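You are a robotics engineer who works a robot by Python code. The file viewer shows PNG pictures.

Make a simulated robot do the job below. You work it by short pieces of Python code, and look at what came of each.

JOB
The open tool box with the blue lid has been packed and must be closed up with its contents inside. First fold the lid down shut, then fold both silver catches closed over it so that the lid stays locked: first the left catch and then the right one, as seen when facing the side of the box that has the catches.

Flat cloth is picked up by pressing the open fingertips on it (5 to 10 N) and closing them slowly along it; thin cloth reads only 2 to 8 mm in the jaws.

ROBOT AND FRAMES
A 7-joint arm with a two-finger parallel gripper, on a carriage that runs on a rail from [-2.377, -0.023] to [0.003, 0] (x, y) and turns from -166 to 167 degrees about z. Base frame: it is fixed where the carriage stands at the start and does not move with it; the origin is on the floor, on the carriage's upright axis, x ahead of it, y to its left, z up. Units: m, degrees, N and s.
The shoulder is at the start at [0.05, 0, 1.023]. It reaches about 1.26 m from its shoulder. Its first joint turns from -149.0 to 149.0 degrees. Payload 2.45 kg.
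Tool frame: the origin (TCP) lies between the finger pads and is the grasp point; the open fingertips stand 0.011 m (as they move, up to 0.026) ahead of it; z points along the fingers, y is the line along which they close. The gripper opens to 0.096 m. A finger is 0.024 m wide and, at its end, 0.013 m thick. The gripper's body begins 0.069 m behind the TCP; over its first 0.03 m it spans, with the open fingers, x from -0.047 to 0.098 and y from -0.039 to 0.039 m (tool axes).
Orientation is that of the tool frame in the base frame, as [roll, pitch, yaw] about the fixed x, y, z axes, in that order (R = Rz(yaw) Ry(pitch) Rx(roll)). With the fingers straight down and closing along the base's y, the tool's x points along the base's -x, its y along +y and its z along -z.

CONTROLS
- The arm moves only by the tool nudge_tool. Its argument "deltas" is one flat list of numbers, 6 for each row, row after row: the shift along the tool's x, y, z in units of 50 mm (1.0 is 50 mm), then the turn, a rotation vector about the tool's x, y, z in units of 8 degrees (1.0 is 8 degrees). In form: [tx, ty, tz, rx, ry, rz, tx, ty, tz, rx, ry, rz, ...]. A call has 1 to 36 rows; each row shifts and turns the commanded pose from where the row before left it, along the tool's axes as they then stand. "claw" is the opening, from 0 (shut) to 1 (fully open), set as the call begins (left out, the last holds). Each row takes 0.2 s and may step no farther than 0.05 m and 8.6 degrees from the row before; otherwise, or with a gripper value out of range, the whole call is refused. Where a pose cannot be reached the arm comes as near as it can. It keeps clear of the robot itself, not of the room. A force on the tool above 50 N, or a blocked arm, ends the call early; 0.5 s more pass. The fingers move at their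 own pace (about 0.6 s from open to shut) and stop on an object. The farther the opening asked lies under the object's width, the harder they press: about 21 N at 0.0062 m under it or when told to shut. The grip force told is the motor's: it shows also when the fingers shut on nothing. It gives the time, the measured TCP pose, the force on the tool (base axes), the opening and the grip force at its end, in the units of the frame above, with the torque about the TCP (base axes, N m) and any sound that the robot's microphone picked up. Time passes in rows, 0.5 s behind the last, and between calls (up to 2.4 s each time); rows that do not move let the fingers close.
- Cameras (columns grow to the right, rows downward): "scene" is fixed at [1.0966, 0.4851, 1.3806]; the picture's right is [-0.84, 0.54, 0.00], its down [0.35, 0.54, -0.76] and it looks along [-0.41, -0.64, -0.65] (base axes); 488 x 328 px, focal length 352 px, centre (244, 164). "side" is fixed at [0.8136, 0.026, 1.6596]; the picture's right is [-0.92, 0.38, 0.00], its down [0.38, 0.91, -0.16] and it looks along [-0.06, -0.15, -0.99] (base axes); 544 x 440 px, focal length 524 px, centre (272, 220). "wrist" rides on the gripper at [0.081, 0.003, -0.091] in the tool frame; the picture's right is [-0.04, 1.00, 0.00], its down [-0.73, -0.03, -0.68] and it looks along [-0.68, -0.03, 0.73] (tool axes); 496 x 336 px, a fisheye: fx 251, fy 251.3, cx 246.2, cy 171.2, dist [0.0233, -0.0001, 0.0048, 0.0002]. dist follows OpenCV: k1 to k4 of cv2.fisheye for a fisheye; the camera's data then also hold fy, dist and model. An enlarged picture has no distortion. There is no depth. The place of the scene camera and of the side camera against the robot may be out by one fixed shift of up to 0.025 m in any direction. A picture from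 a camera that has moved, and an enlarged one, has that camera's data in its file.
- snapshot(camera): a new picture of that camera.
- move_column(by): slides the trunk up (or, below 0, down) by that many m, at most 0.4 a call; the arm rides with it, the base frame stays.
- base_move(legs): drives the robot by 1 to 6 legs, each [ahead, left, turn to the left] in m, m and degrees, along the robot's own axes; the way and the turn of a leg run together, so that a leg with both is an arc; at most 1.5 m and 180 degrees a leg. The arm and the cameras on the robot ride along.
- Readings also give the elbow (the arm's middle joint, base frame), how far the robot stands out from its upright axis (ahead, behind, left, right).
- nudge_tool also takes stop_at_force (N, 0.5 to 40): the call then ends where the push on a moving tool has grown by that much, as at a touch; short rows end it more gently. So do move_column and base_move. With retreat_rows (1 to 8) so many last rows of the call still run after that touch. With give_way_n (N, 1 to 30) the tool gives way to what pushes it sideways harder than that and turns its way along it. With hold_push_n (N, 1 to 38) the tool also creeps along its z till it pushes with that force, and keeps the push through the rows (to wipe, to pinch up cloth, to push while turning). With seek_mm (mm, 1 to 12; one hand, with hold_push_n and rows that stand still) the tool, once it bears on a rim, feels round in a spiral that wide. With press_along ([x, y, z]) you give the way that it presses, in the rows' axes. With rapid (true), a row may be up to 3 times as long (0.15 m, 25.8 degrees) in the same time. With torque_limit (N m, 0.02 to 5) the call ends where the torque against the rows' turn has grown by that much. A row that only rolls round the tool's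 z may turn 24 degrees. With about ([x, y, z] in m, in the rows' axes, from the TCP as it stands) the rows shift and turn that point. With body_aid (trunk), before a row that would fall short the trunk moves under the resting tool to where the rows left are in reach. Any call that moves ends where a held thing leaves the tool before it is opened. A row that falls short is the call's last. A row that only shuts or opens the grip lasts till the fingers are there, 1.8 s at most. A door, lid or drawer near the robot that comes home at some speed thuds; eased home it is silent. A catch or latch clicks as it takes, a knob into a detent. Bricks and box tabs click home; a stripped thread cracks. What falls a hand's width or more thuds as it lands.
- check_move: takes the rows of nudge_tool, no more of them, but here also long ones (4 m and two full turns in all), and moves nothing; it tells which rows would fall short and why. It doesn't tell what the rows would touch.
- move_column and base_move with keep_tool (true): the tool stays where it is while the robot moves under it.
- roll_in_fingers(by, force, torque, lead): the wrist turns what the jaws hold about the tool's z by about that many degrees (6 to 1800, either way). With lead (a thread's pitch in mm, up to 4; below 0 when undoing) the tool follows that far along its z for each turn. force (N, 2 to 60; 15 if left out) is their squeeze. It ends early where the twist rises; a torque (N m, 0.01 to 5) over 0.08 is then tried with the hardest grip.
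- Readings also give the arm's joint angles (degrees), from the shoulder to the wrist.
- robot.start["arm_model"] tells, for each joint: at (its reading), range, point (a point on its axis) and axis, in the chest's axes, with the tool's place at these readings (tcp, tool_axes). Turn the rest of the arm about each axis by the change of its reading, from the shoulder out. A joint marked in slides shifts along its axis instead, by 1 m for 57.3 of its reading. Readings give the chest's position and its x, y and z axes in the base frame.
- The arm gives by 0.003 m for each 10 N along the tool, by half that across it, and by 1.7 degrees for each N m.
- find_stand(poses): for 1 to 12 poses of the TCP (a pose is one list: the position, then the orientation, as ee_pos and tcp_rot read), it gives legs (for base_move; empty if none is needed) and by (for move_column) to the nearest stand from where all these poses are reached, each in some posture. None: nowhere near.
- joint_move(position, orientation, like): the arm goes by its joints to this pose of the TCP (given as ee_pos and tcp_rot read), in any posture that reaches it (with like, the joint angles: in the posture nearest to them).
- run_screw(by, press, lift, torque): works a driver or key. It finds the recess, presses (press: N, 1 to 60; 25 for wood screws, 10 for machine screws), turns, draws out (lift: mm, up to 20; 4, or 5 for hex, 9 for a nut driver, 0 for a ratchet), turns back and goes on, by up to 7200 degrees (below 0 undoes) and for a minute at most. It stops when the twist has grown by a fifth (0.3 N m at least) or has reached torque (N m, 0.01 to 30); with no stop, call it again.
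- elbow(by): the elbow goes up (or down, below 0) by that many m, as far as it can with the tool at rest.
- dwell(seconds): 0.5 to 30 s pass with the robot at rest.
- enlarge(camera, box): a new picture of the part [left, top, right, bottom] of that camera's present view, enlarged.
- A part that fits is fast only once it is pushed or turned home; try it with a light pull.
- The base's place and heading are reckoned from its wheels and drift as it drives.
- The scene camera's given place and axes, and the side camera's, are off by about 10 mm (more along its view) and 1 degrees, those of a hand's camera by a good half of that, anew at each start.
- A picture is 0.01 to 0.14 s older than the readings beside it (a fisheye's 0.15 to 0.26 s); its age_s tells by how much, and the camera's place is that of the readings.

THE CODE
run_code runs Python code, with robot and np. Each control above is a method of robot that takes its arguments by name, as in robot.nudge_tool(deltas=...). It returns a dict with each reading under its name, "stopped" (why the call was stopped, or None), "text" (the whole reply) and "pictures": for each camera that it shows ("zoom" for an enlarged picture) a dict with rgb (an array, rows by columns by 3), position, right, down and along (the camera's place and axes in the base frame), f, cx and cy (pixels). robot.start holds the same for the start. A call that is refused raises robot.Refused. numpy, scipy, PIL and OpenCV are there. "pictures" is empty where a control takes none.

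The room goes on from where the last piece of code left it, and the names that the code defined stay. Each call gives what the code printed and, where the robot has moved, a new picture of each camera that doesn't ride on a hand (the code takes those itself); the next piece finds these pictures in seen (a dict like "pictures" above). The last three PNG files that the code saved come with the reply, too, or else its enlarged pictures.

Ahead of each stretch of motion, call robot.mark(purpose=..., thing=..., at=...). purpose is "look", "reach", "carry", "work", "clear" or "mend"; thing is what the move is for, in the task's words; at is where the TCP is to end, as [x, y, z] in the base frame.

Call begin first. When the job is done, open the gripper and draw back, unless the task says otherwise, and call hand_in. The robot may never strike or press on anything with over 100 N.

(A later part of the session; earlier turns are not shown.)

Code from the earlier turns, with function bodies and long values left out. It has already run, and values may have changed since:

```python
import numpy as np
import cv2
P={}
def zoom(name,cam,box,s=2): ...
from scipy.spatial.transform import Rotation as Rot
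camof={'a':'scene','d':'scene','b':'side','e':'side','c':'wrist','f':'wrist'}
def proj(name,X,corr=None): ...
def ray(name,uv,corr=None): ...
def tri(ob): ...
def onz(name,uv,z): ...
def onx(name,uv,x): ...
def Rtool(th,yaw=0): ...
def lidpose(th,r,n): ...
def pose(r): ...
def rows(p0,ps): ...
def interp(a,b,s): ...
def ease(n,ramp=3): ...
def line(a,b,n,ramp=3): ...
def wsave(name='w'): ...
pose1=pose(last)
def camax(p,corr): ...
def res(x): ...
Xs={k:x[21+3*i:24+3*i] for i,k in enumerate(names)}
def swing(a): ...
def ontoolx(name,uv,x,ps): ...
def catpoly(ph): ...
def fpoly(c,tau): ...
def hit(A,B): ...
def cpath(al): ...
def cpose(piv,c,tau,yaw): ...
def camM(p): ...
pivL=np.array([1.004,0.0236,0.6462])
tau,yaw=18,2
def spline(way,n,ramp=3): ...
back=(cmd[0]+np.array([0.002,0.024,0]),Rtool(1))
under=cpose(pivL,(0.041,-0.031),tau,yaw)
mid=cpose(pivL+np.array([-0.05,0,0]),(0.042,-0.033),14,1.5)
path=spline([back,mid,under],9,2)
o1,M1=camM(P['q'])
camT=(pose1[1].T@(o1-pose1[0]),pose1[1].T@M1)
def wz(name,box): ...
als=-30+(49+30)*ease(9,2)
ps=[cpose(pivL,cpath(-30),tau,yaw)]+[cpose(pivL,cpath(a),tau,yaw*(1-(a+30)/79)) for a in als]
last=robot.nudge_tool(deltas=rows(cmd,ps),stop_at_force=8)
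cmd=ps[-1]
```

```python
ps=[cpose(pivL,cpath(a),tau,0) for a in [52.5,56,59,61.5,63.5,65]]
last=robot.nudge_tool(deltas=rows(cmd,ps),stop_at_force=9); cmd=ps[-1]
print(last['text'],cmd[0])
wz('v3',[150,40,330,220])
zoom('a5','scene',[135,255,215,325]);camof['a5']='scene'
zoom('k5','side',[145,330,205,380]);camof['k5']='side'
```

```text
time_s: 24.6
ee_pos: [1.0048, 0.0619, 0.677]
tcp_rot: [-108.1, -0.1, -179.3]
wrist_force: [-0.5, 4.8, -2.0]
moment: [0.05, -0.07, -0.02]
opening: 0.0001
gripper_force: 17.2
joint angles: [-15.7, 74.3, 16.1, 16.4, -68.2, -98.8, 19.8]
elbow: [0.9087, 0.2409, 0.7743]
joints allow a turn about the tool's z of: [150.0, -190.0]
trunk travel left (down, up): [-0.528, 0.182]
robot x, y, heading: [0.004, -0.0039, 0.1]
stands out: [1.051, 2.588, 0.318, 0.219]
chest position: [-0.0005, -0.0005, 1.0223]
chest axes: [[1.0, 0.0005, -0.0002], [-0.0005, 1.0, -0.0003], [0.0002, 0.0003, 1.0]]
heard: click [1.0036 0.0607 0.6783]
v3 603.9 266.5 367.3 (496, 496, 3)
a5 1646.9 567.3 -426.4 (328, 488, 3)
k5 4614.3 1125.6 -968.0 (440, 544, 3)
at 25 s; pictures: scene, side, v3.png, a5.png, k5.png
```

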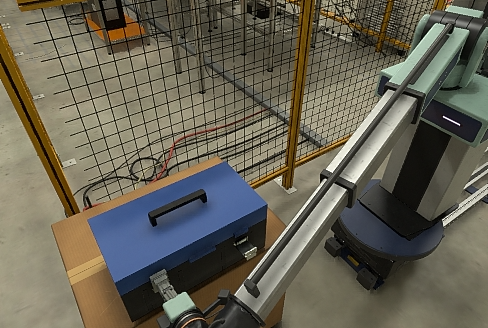

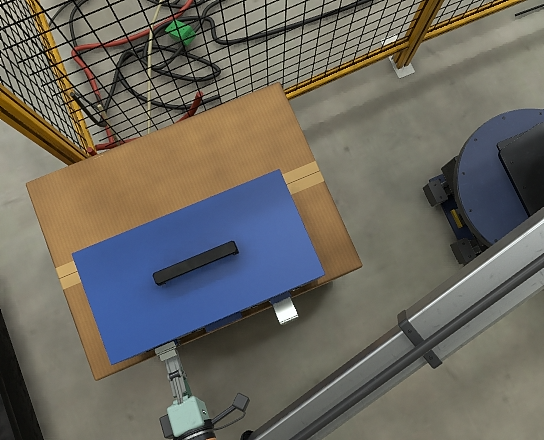

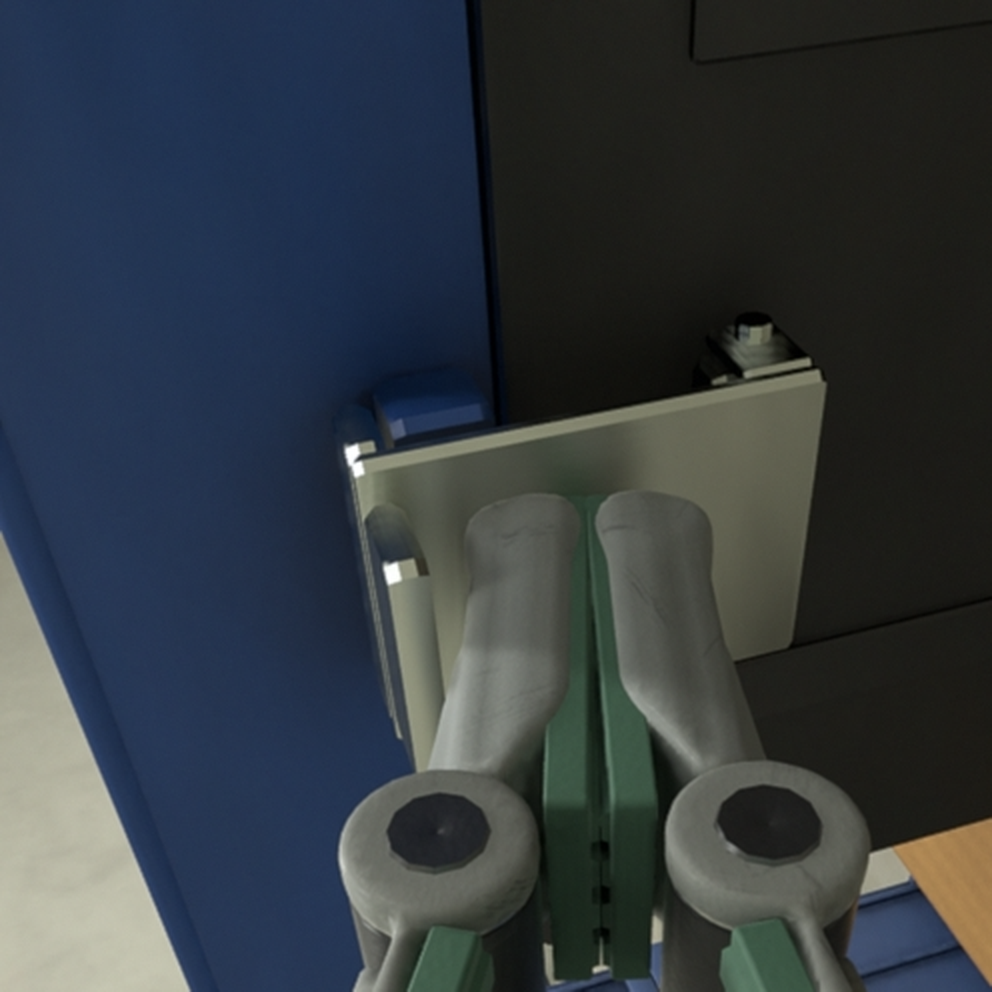

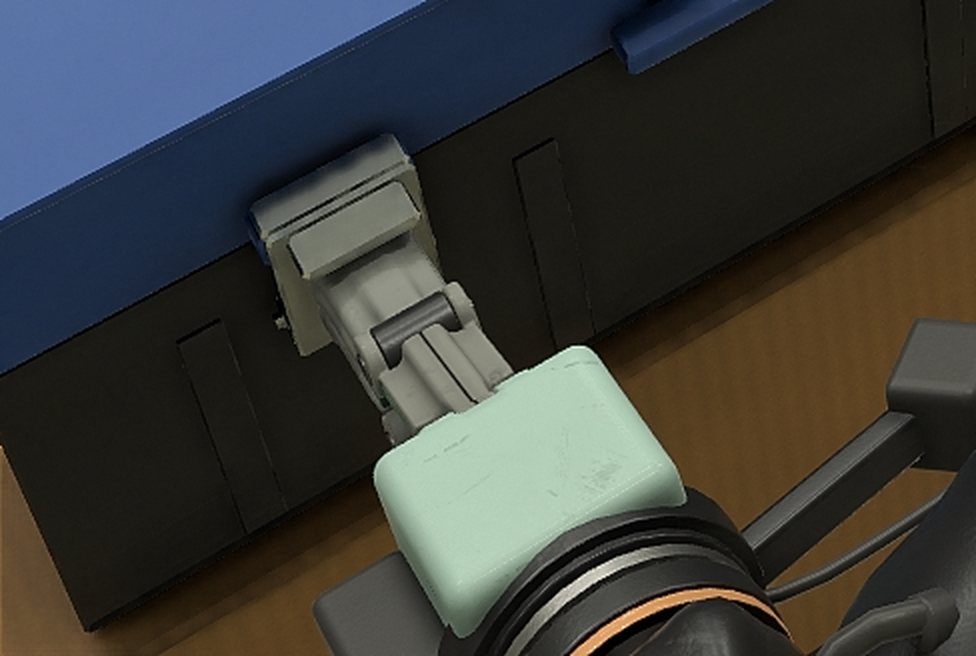

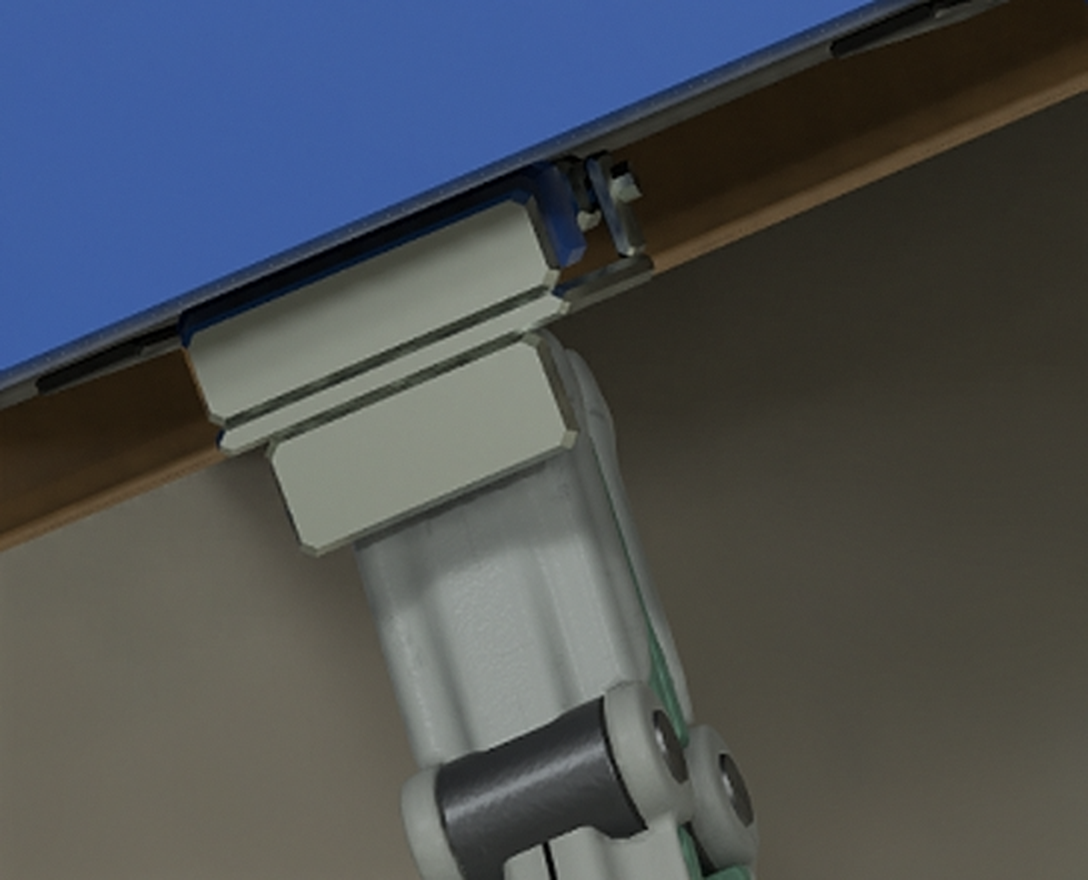

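```python
zoom('b2','side',[250,270,330,340]);camof['b2']='side'
A=cv2.cvtColor(P['b']['rgb'],cv2.COLOR_RGB2GRAY)[270:365,200:345];B=cv2.cvtColor(P['b2']['rgb'],cv2.COLOR_RGB2GRAY)
m=cv2.matchTemplate(B,A,cv2.TM_CCOEFF_NORMED);_,sc,_,loc=cv2.minMaxLoc(m)
d=onz('b2',(2*loc[0]+140,2*loc[1]+90),0.653)-onz('b',(540,630),0.653);print(sc,d)
assert sc>0.8 and np.linalg.norm(d)<0.006
pivR=np.array([0.779,0.024,0.6462])+d
back=cpose(pivL+np.array([-0.008,0,0]),(0.036,0.031),tau,0)
mid=cpose(pivR+np.array([0.06,0,0]),(0.042,-0.031),tau,0)
under=cpose(pivR,(0.041,-0.031),tau,0)
path=[interp(cmd,back,0.35)]+spline([interp(cmd,back,0.35),back,mid,under],11,2)
path[0]=(np.array([cmd[0][0],path[0][0][1],path[0][0][2]]),path[0][1])
robot.mark(purpose='reach',thing='right silver catch',at=[float(v) for v in under[0]])
last=robot.nudge_tool(deltas=rows(cmd,path)); cmd=under
print(last['text'],cmd[0])
wz('v4',[150,40,330,220])
zoom('a6','scene',[135,220,290,325]);camof['a6']='scene'
zoom('k6','side',[145,270,330,380]);camof['k6']='side'
```

```text
b2 3295.9 158.9 -314.3 (440, 544, 3)
0.9765856862068176 [ 0.0012 -0.0018  0.    ]
time_s: 27.5
ee_pos: [0.7797, 0.0844, 0.6143]
tcp_rot: [-107.9, 0.1, -179.4]
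wrist_force: [-0.2, -0.4, -0.1]
moment: [-0.02, 0.01, 0.01]
opening: 0.0001
gripper_force: 17.0
joint angles: [-21.8, 66.4, 11.2, 11.5, -64.6, -101.0, 29.5]
elbow: [0.6912, 0.2552, 0.7231]
joints allow a turn about the tool's z of: [140.0, -200.0]
trunk travel left (down, up): [-0.528, 0.182]
robot x, y, heading: [0.004, -0.0039, 0.1]
stands out: [0.828, 2.588, 0.341, 0.218]
chest position: [-0.0006, -0.0008, 1.0224]
chest axes: [[1.0, 0.0, 0.0], [0.0, 1.0, 0.0], [0.0, 0.0, 1.0]] [0.7795 0.0847 0.6138]
v4 603.9 266.5 367.3 (496, 496, 3)
a6 1097.9 342.4 -174.9 (328, 488, 3)
k6 1541.9 373.4 -88.8 (440, 544, 3)
at 27 s; pictures: scene, side, v4.png, a6.png, k6.png
```

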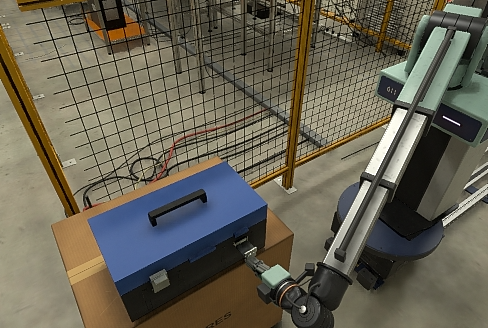

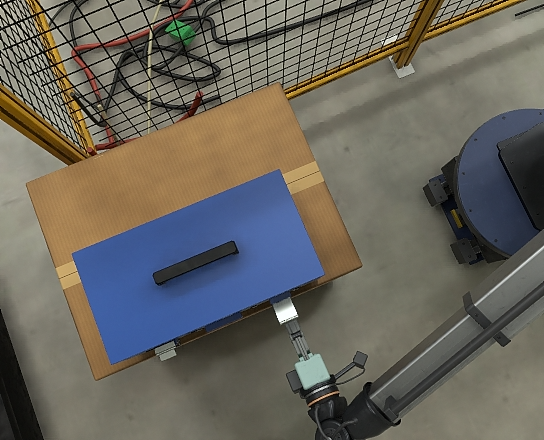

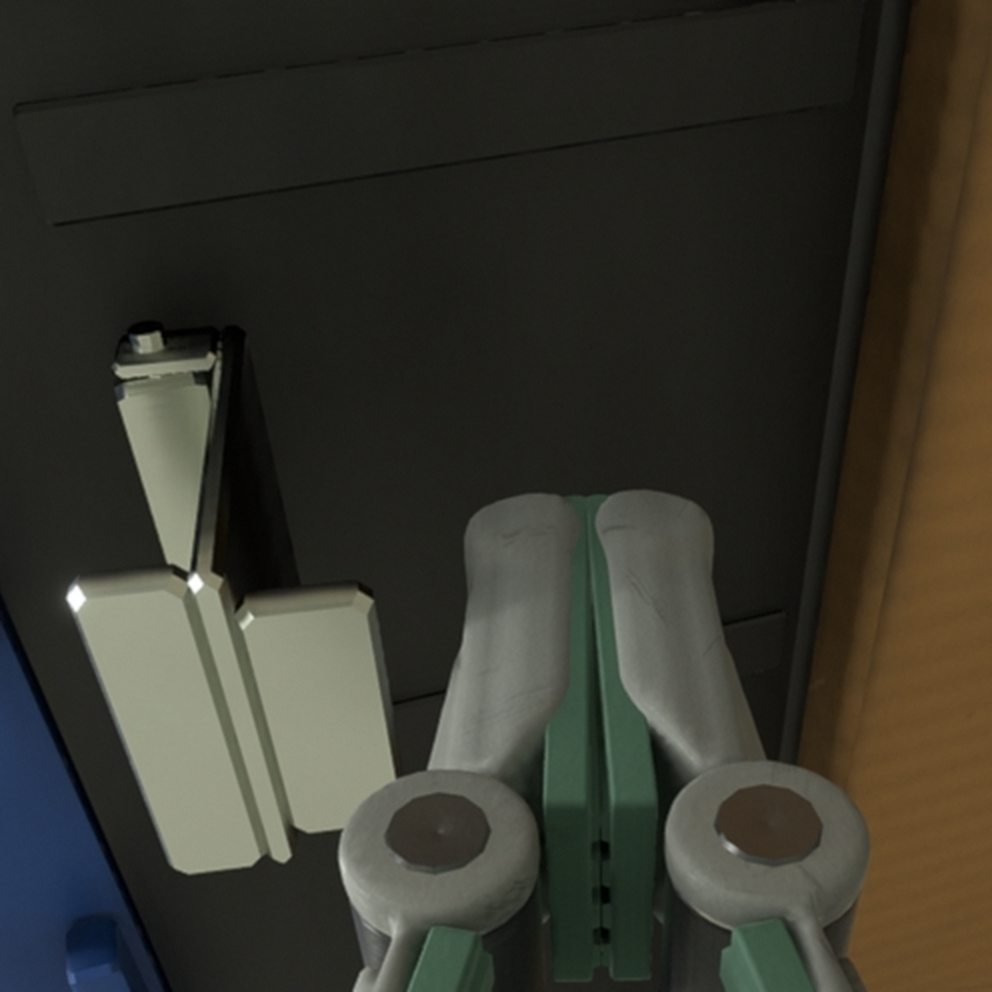

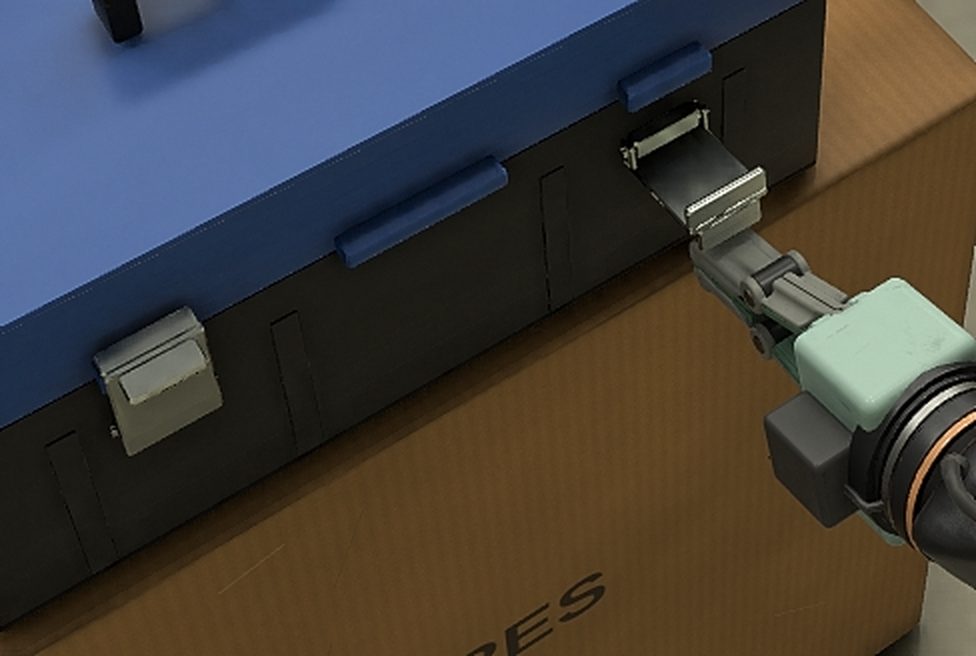

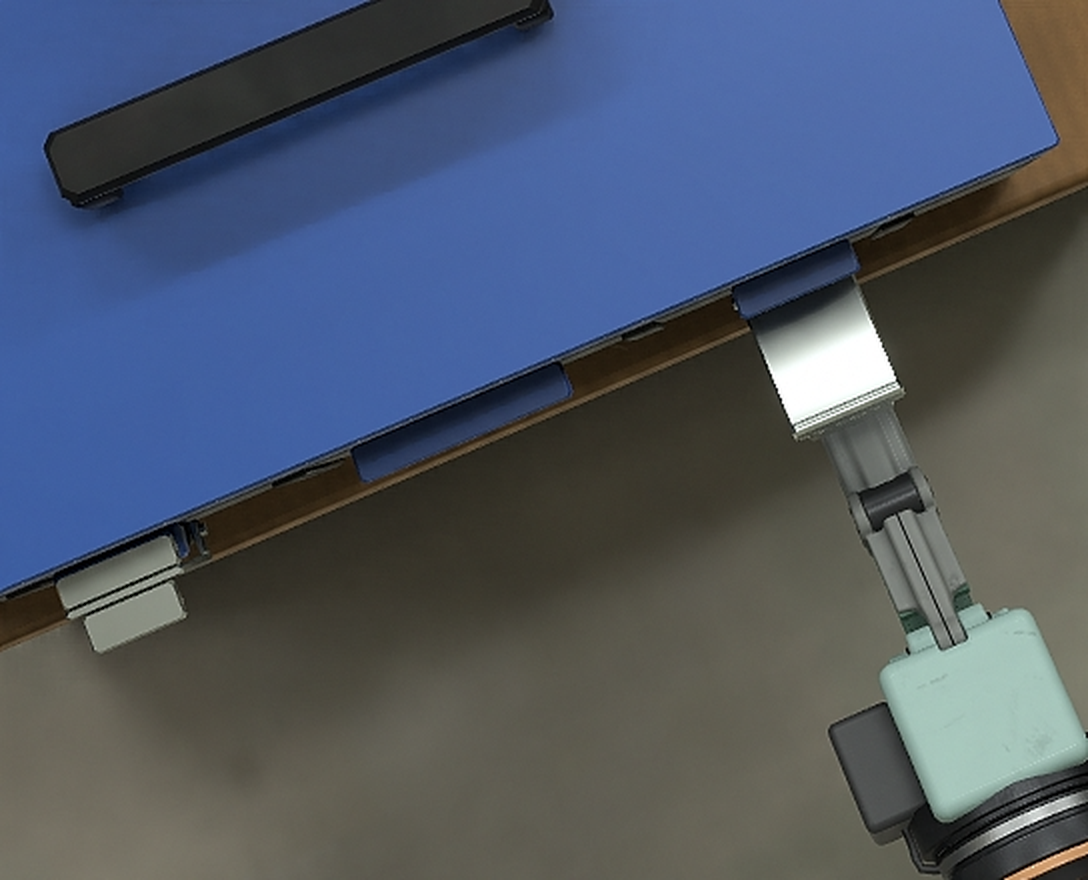

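```python
pivR2=pivR+np.array([0,0,0.001])
ps=[cpose(pivR2,cpath(a),tau,0) for a in [-30,-21,-11,-1,9,19,29,38,46,52,56.5,60,63,65]]
robot.mark(purpose='work',thing='right silver catch',at=[float(v) for v in ps[-1][0]])
last=robot.nudge_tool(deltas=rows(cmd,ps),stop_at_force=9); cmd=ps[-1]
print(last['text'],cmd[0])
wz('v5',[150,40,330,220])
zoom('a7','scene',[135,220,290,325]);camof['a7']='scene'
zoom('k7','side',[250,275,315,330]);camof['k7']='side'
```

```text
time_s: 31.4
ee_pos: [0.7816, 0.0602, 0.6784]
tcp_rot: [-108.2, 0.0, -179.4]
wrist_force: [-1.9, 4.9, -1.6]
moment: [0.11, -0.02, -0.07]
opening: 0.0001
gripper_force: 17.1
joint angles: [-20.0, 70.4, 10.3, 10.6, -65.9, -101.2, 25.2]
elbow: [0.6882, 0.2309, 0.7787]
joints allow a turn about the tool's z of: [140.0, -190.0]
trunk travel left (down, up): [-0.528, 0.182]
robot x, y, heading: [0.004, -0.0039, 0.1]
stands out: [0.83, 2.588, 0.317, 0.218]
chest position: [-0.0006, -0.0006, 1.0223]
chest axes: [[1.0, 0.0004, -0.0001], [-0.0004, 1.0, -0.0003], [0.0001, 0.0003, 1.0]]
heard: click [0.7798 0.0594 0.6793]
v5 603.9 266.5 367.3 (496, 496, 3)
a7 1097.9 342.4 -174.9 (328, 488, 3)
k7 4194.8 188.0 -440.0 (440, 544, 3)
at 31 s; pictures: scene, side, v5.png, a7.png, k7.png
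```

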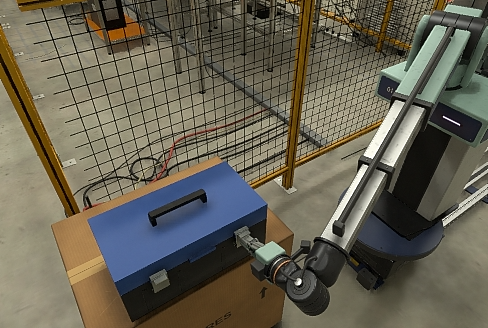

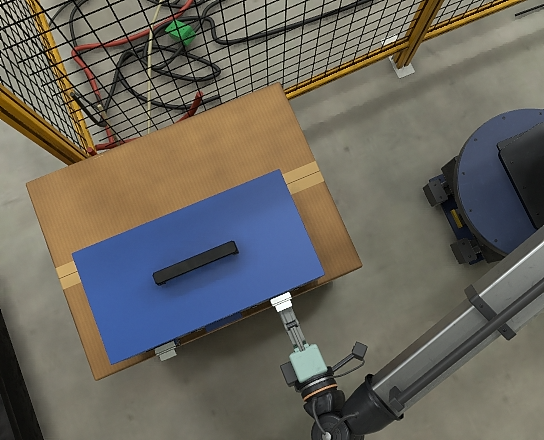

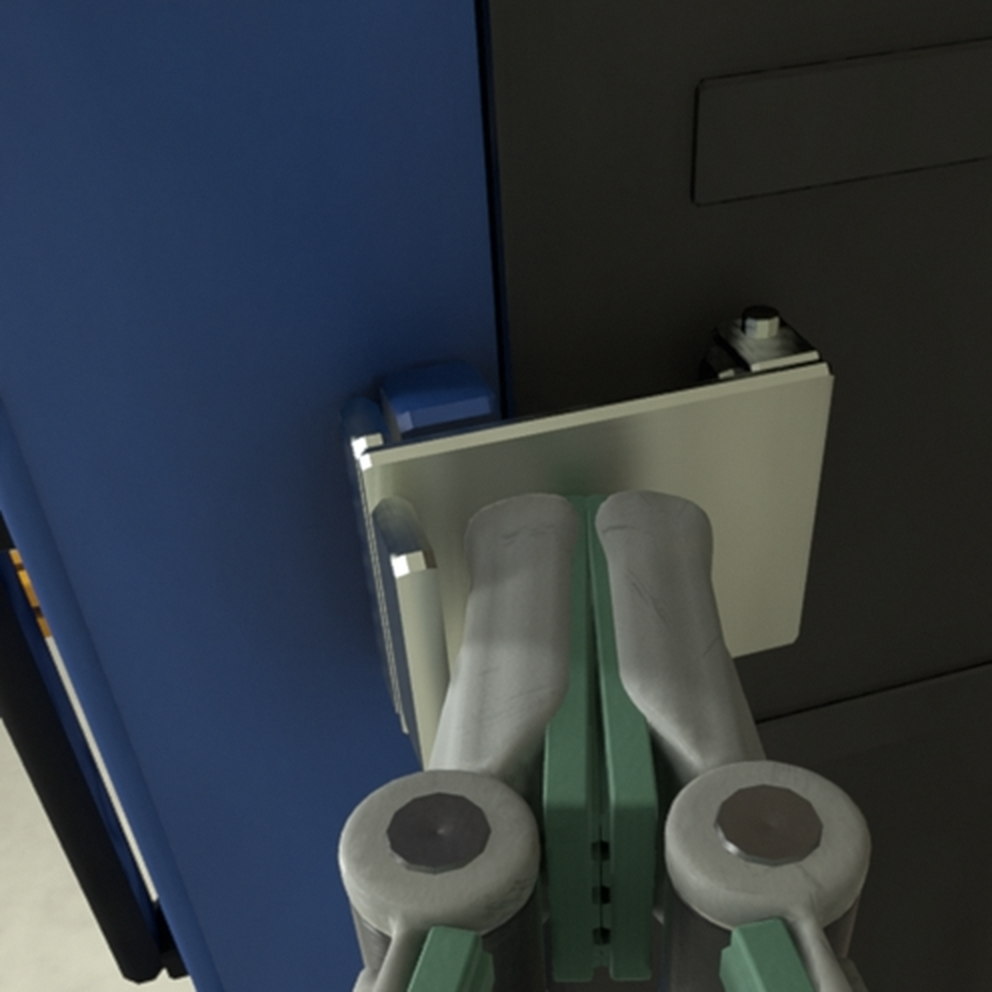

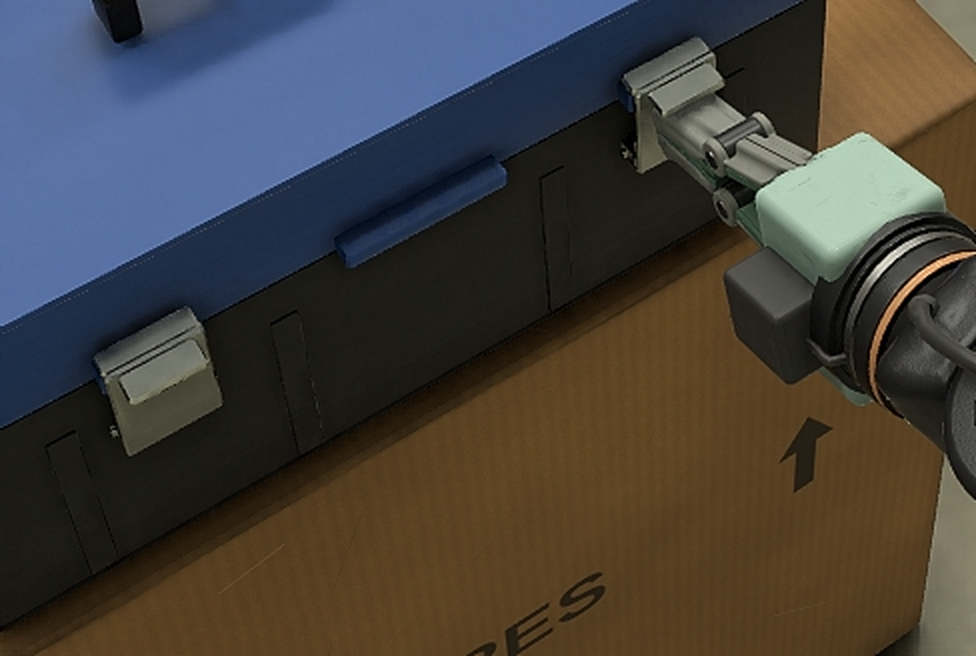

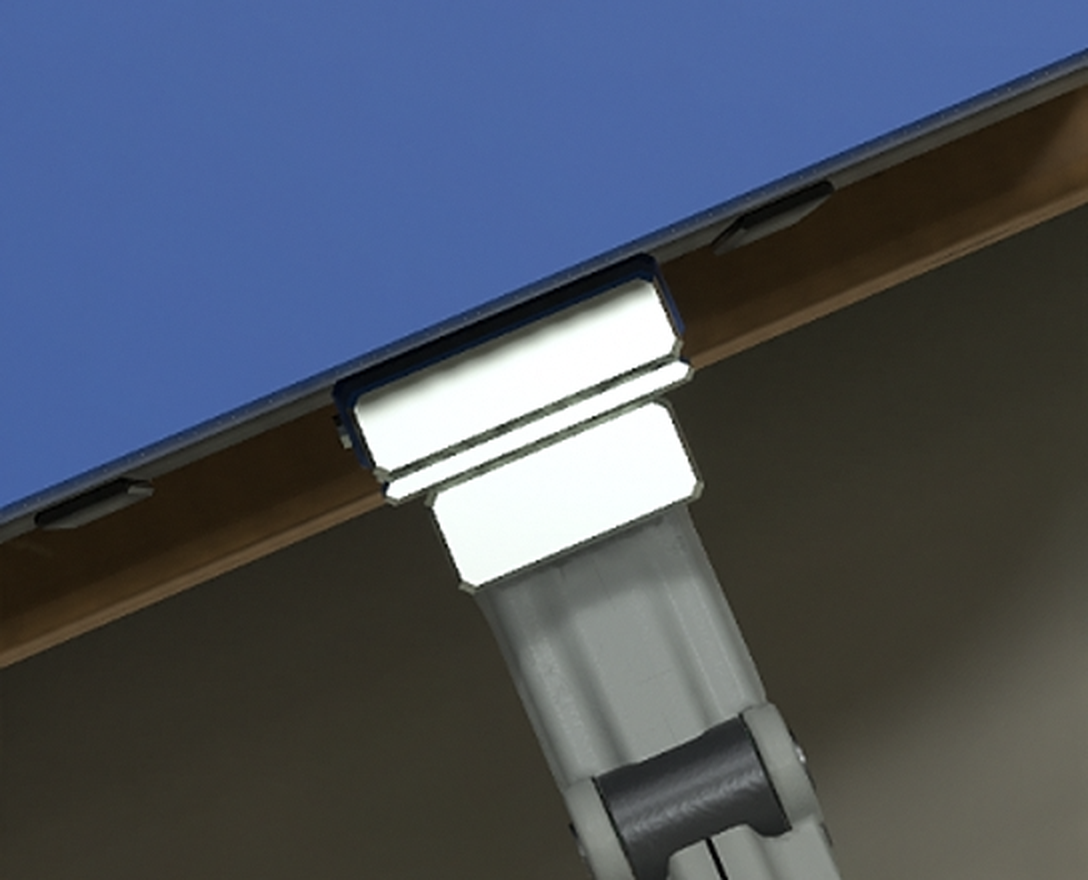

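```python
b1=(cmd[0]+np.array([0,0.035,0]),cmd[1]); b2=(cmd[0]+np.array([-0.01,0.13,0.07]),Rtool(28))
robot.mark(purpose='clear',thing='tool box',at=[float(v) for v in b2[0]])
last=robot.nudge_tool(deltas=rows(cmd,line(cmd,b1,2,1)))
last=robot.nudge_tool(deltas=rows(b1,line(b1,b2,5,2)),claw=1)
print(last['text'])
wz('v6',[170,20,400,200])
zoom('a8','scene',[110,190,290,328]);camof['a8']='scene'
zoom('k8','side',[145,270,330,380]);camof['k8']='side'
```

```text
time_s: 33.9
ee_pos: [0.7699, 0.1868, 0.7486]
tcp_rot: [-117.8, -0.1, -179.2]
wrist_force: [0.3, -1.0, 0.0]
moment: [0.03, 0.0, 0.0]
opening: 0.0954
gripper_force: 0.1
joint angles: [-27.8, 77.8, 10.5, 10.8, -55.6, -107.2, 24.3]
elbow: [0.68, 0.333, 0.8667]
joints allow a turn about the tool's z of: [140.0, -190.0]
trunk travel left (down, up): [-0.528, 0.182]
robot x, y, heading: [0.004, -0.0039, 0.1]
stands out: [0.818, 2.588, 0.435, 0.219]
chest position: [-0.0006, -0.0008, 1.0224]
chest axes: [[1.0, 0.0, 0.0], [0.0, 1.0, 0.0], [0.0, 0.0, 1.0]]
v6 429.1 152.0 388.7 (496, 496, 3)
a8 835.4 348.6 -61.8 (328, 488, 3)
k8 1541.9 373.4 -88.8 (440, 544, 3)
at 34 s; pictures: scene, side, v6.png, a8.png, k8.png
```

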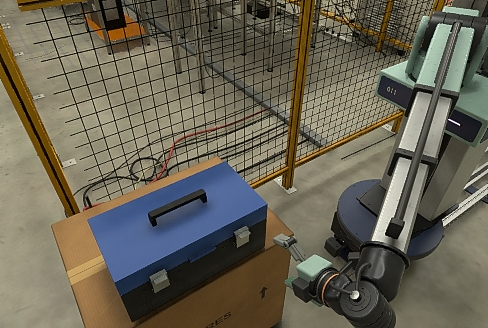

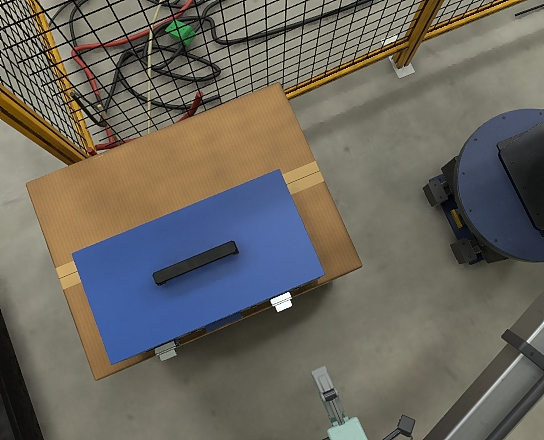

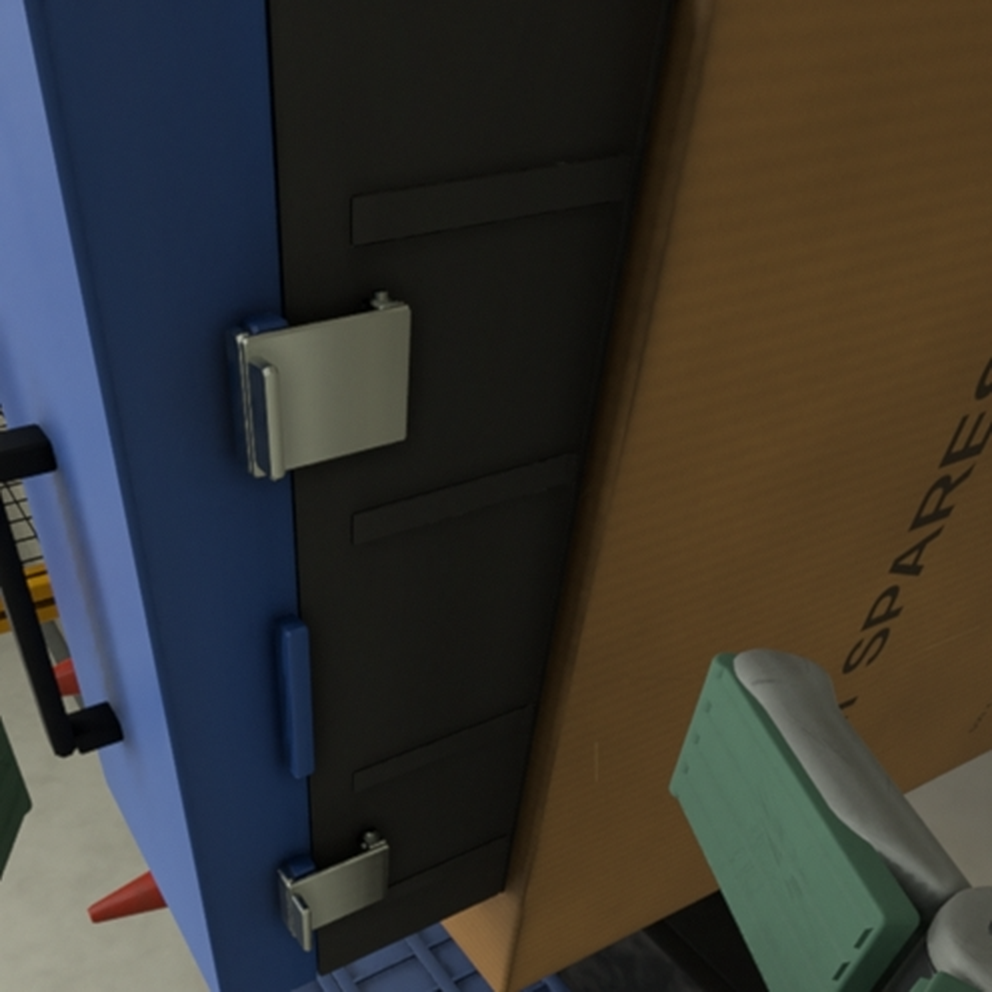

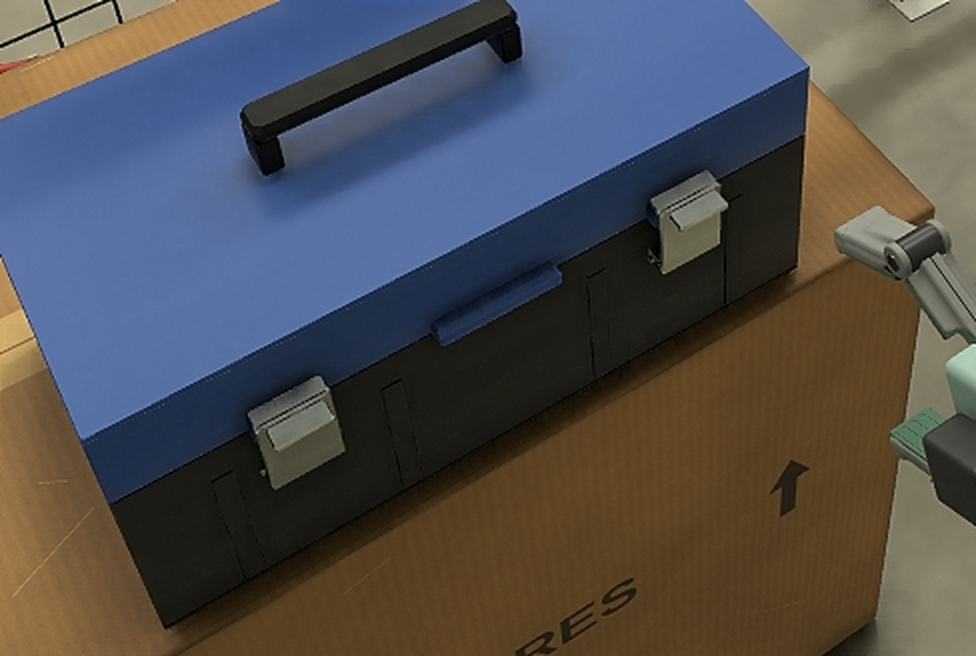

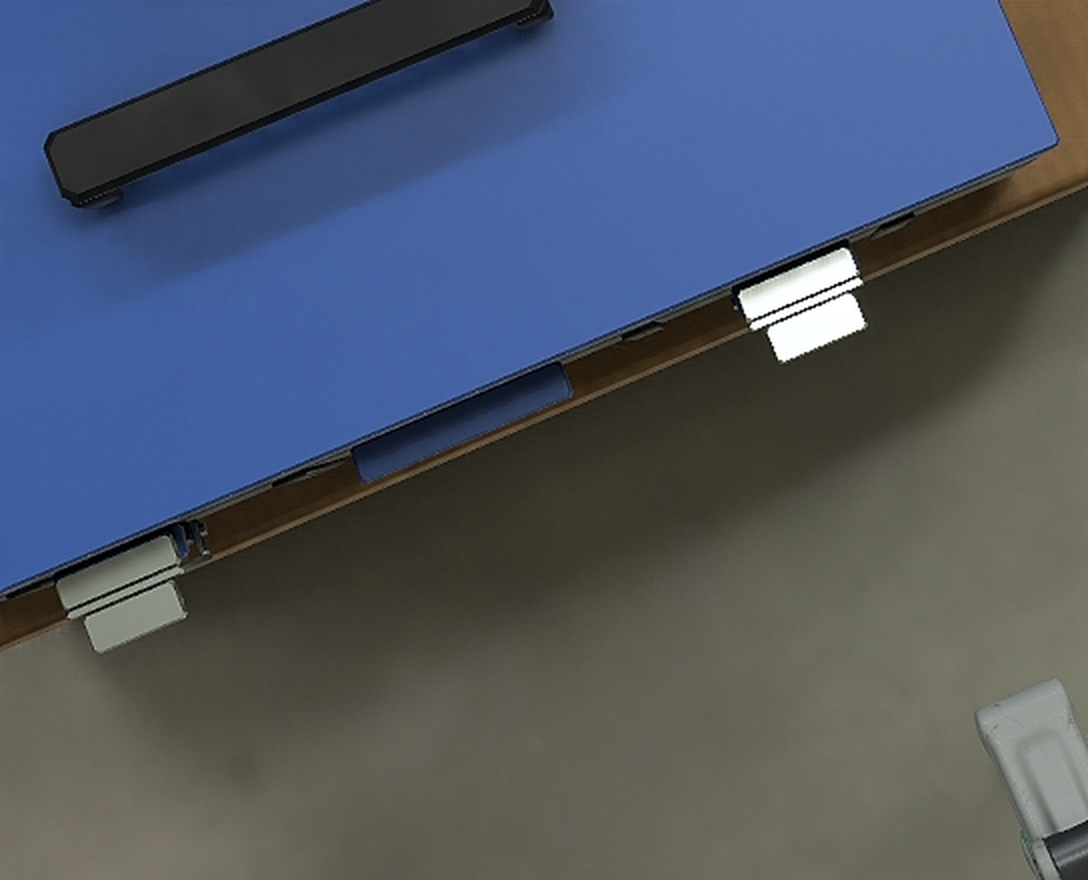

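Request:
hand_in()

```text
Handed in.
```

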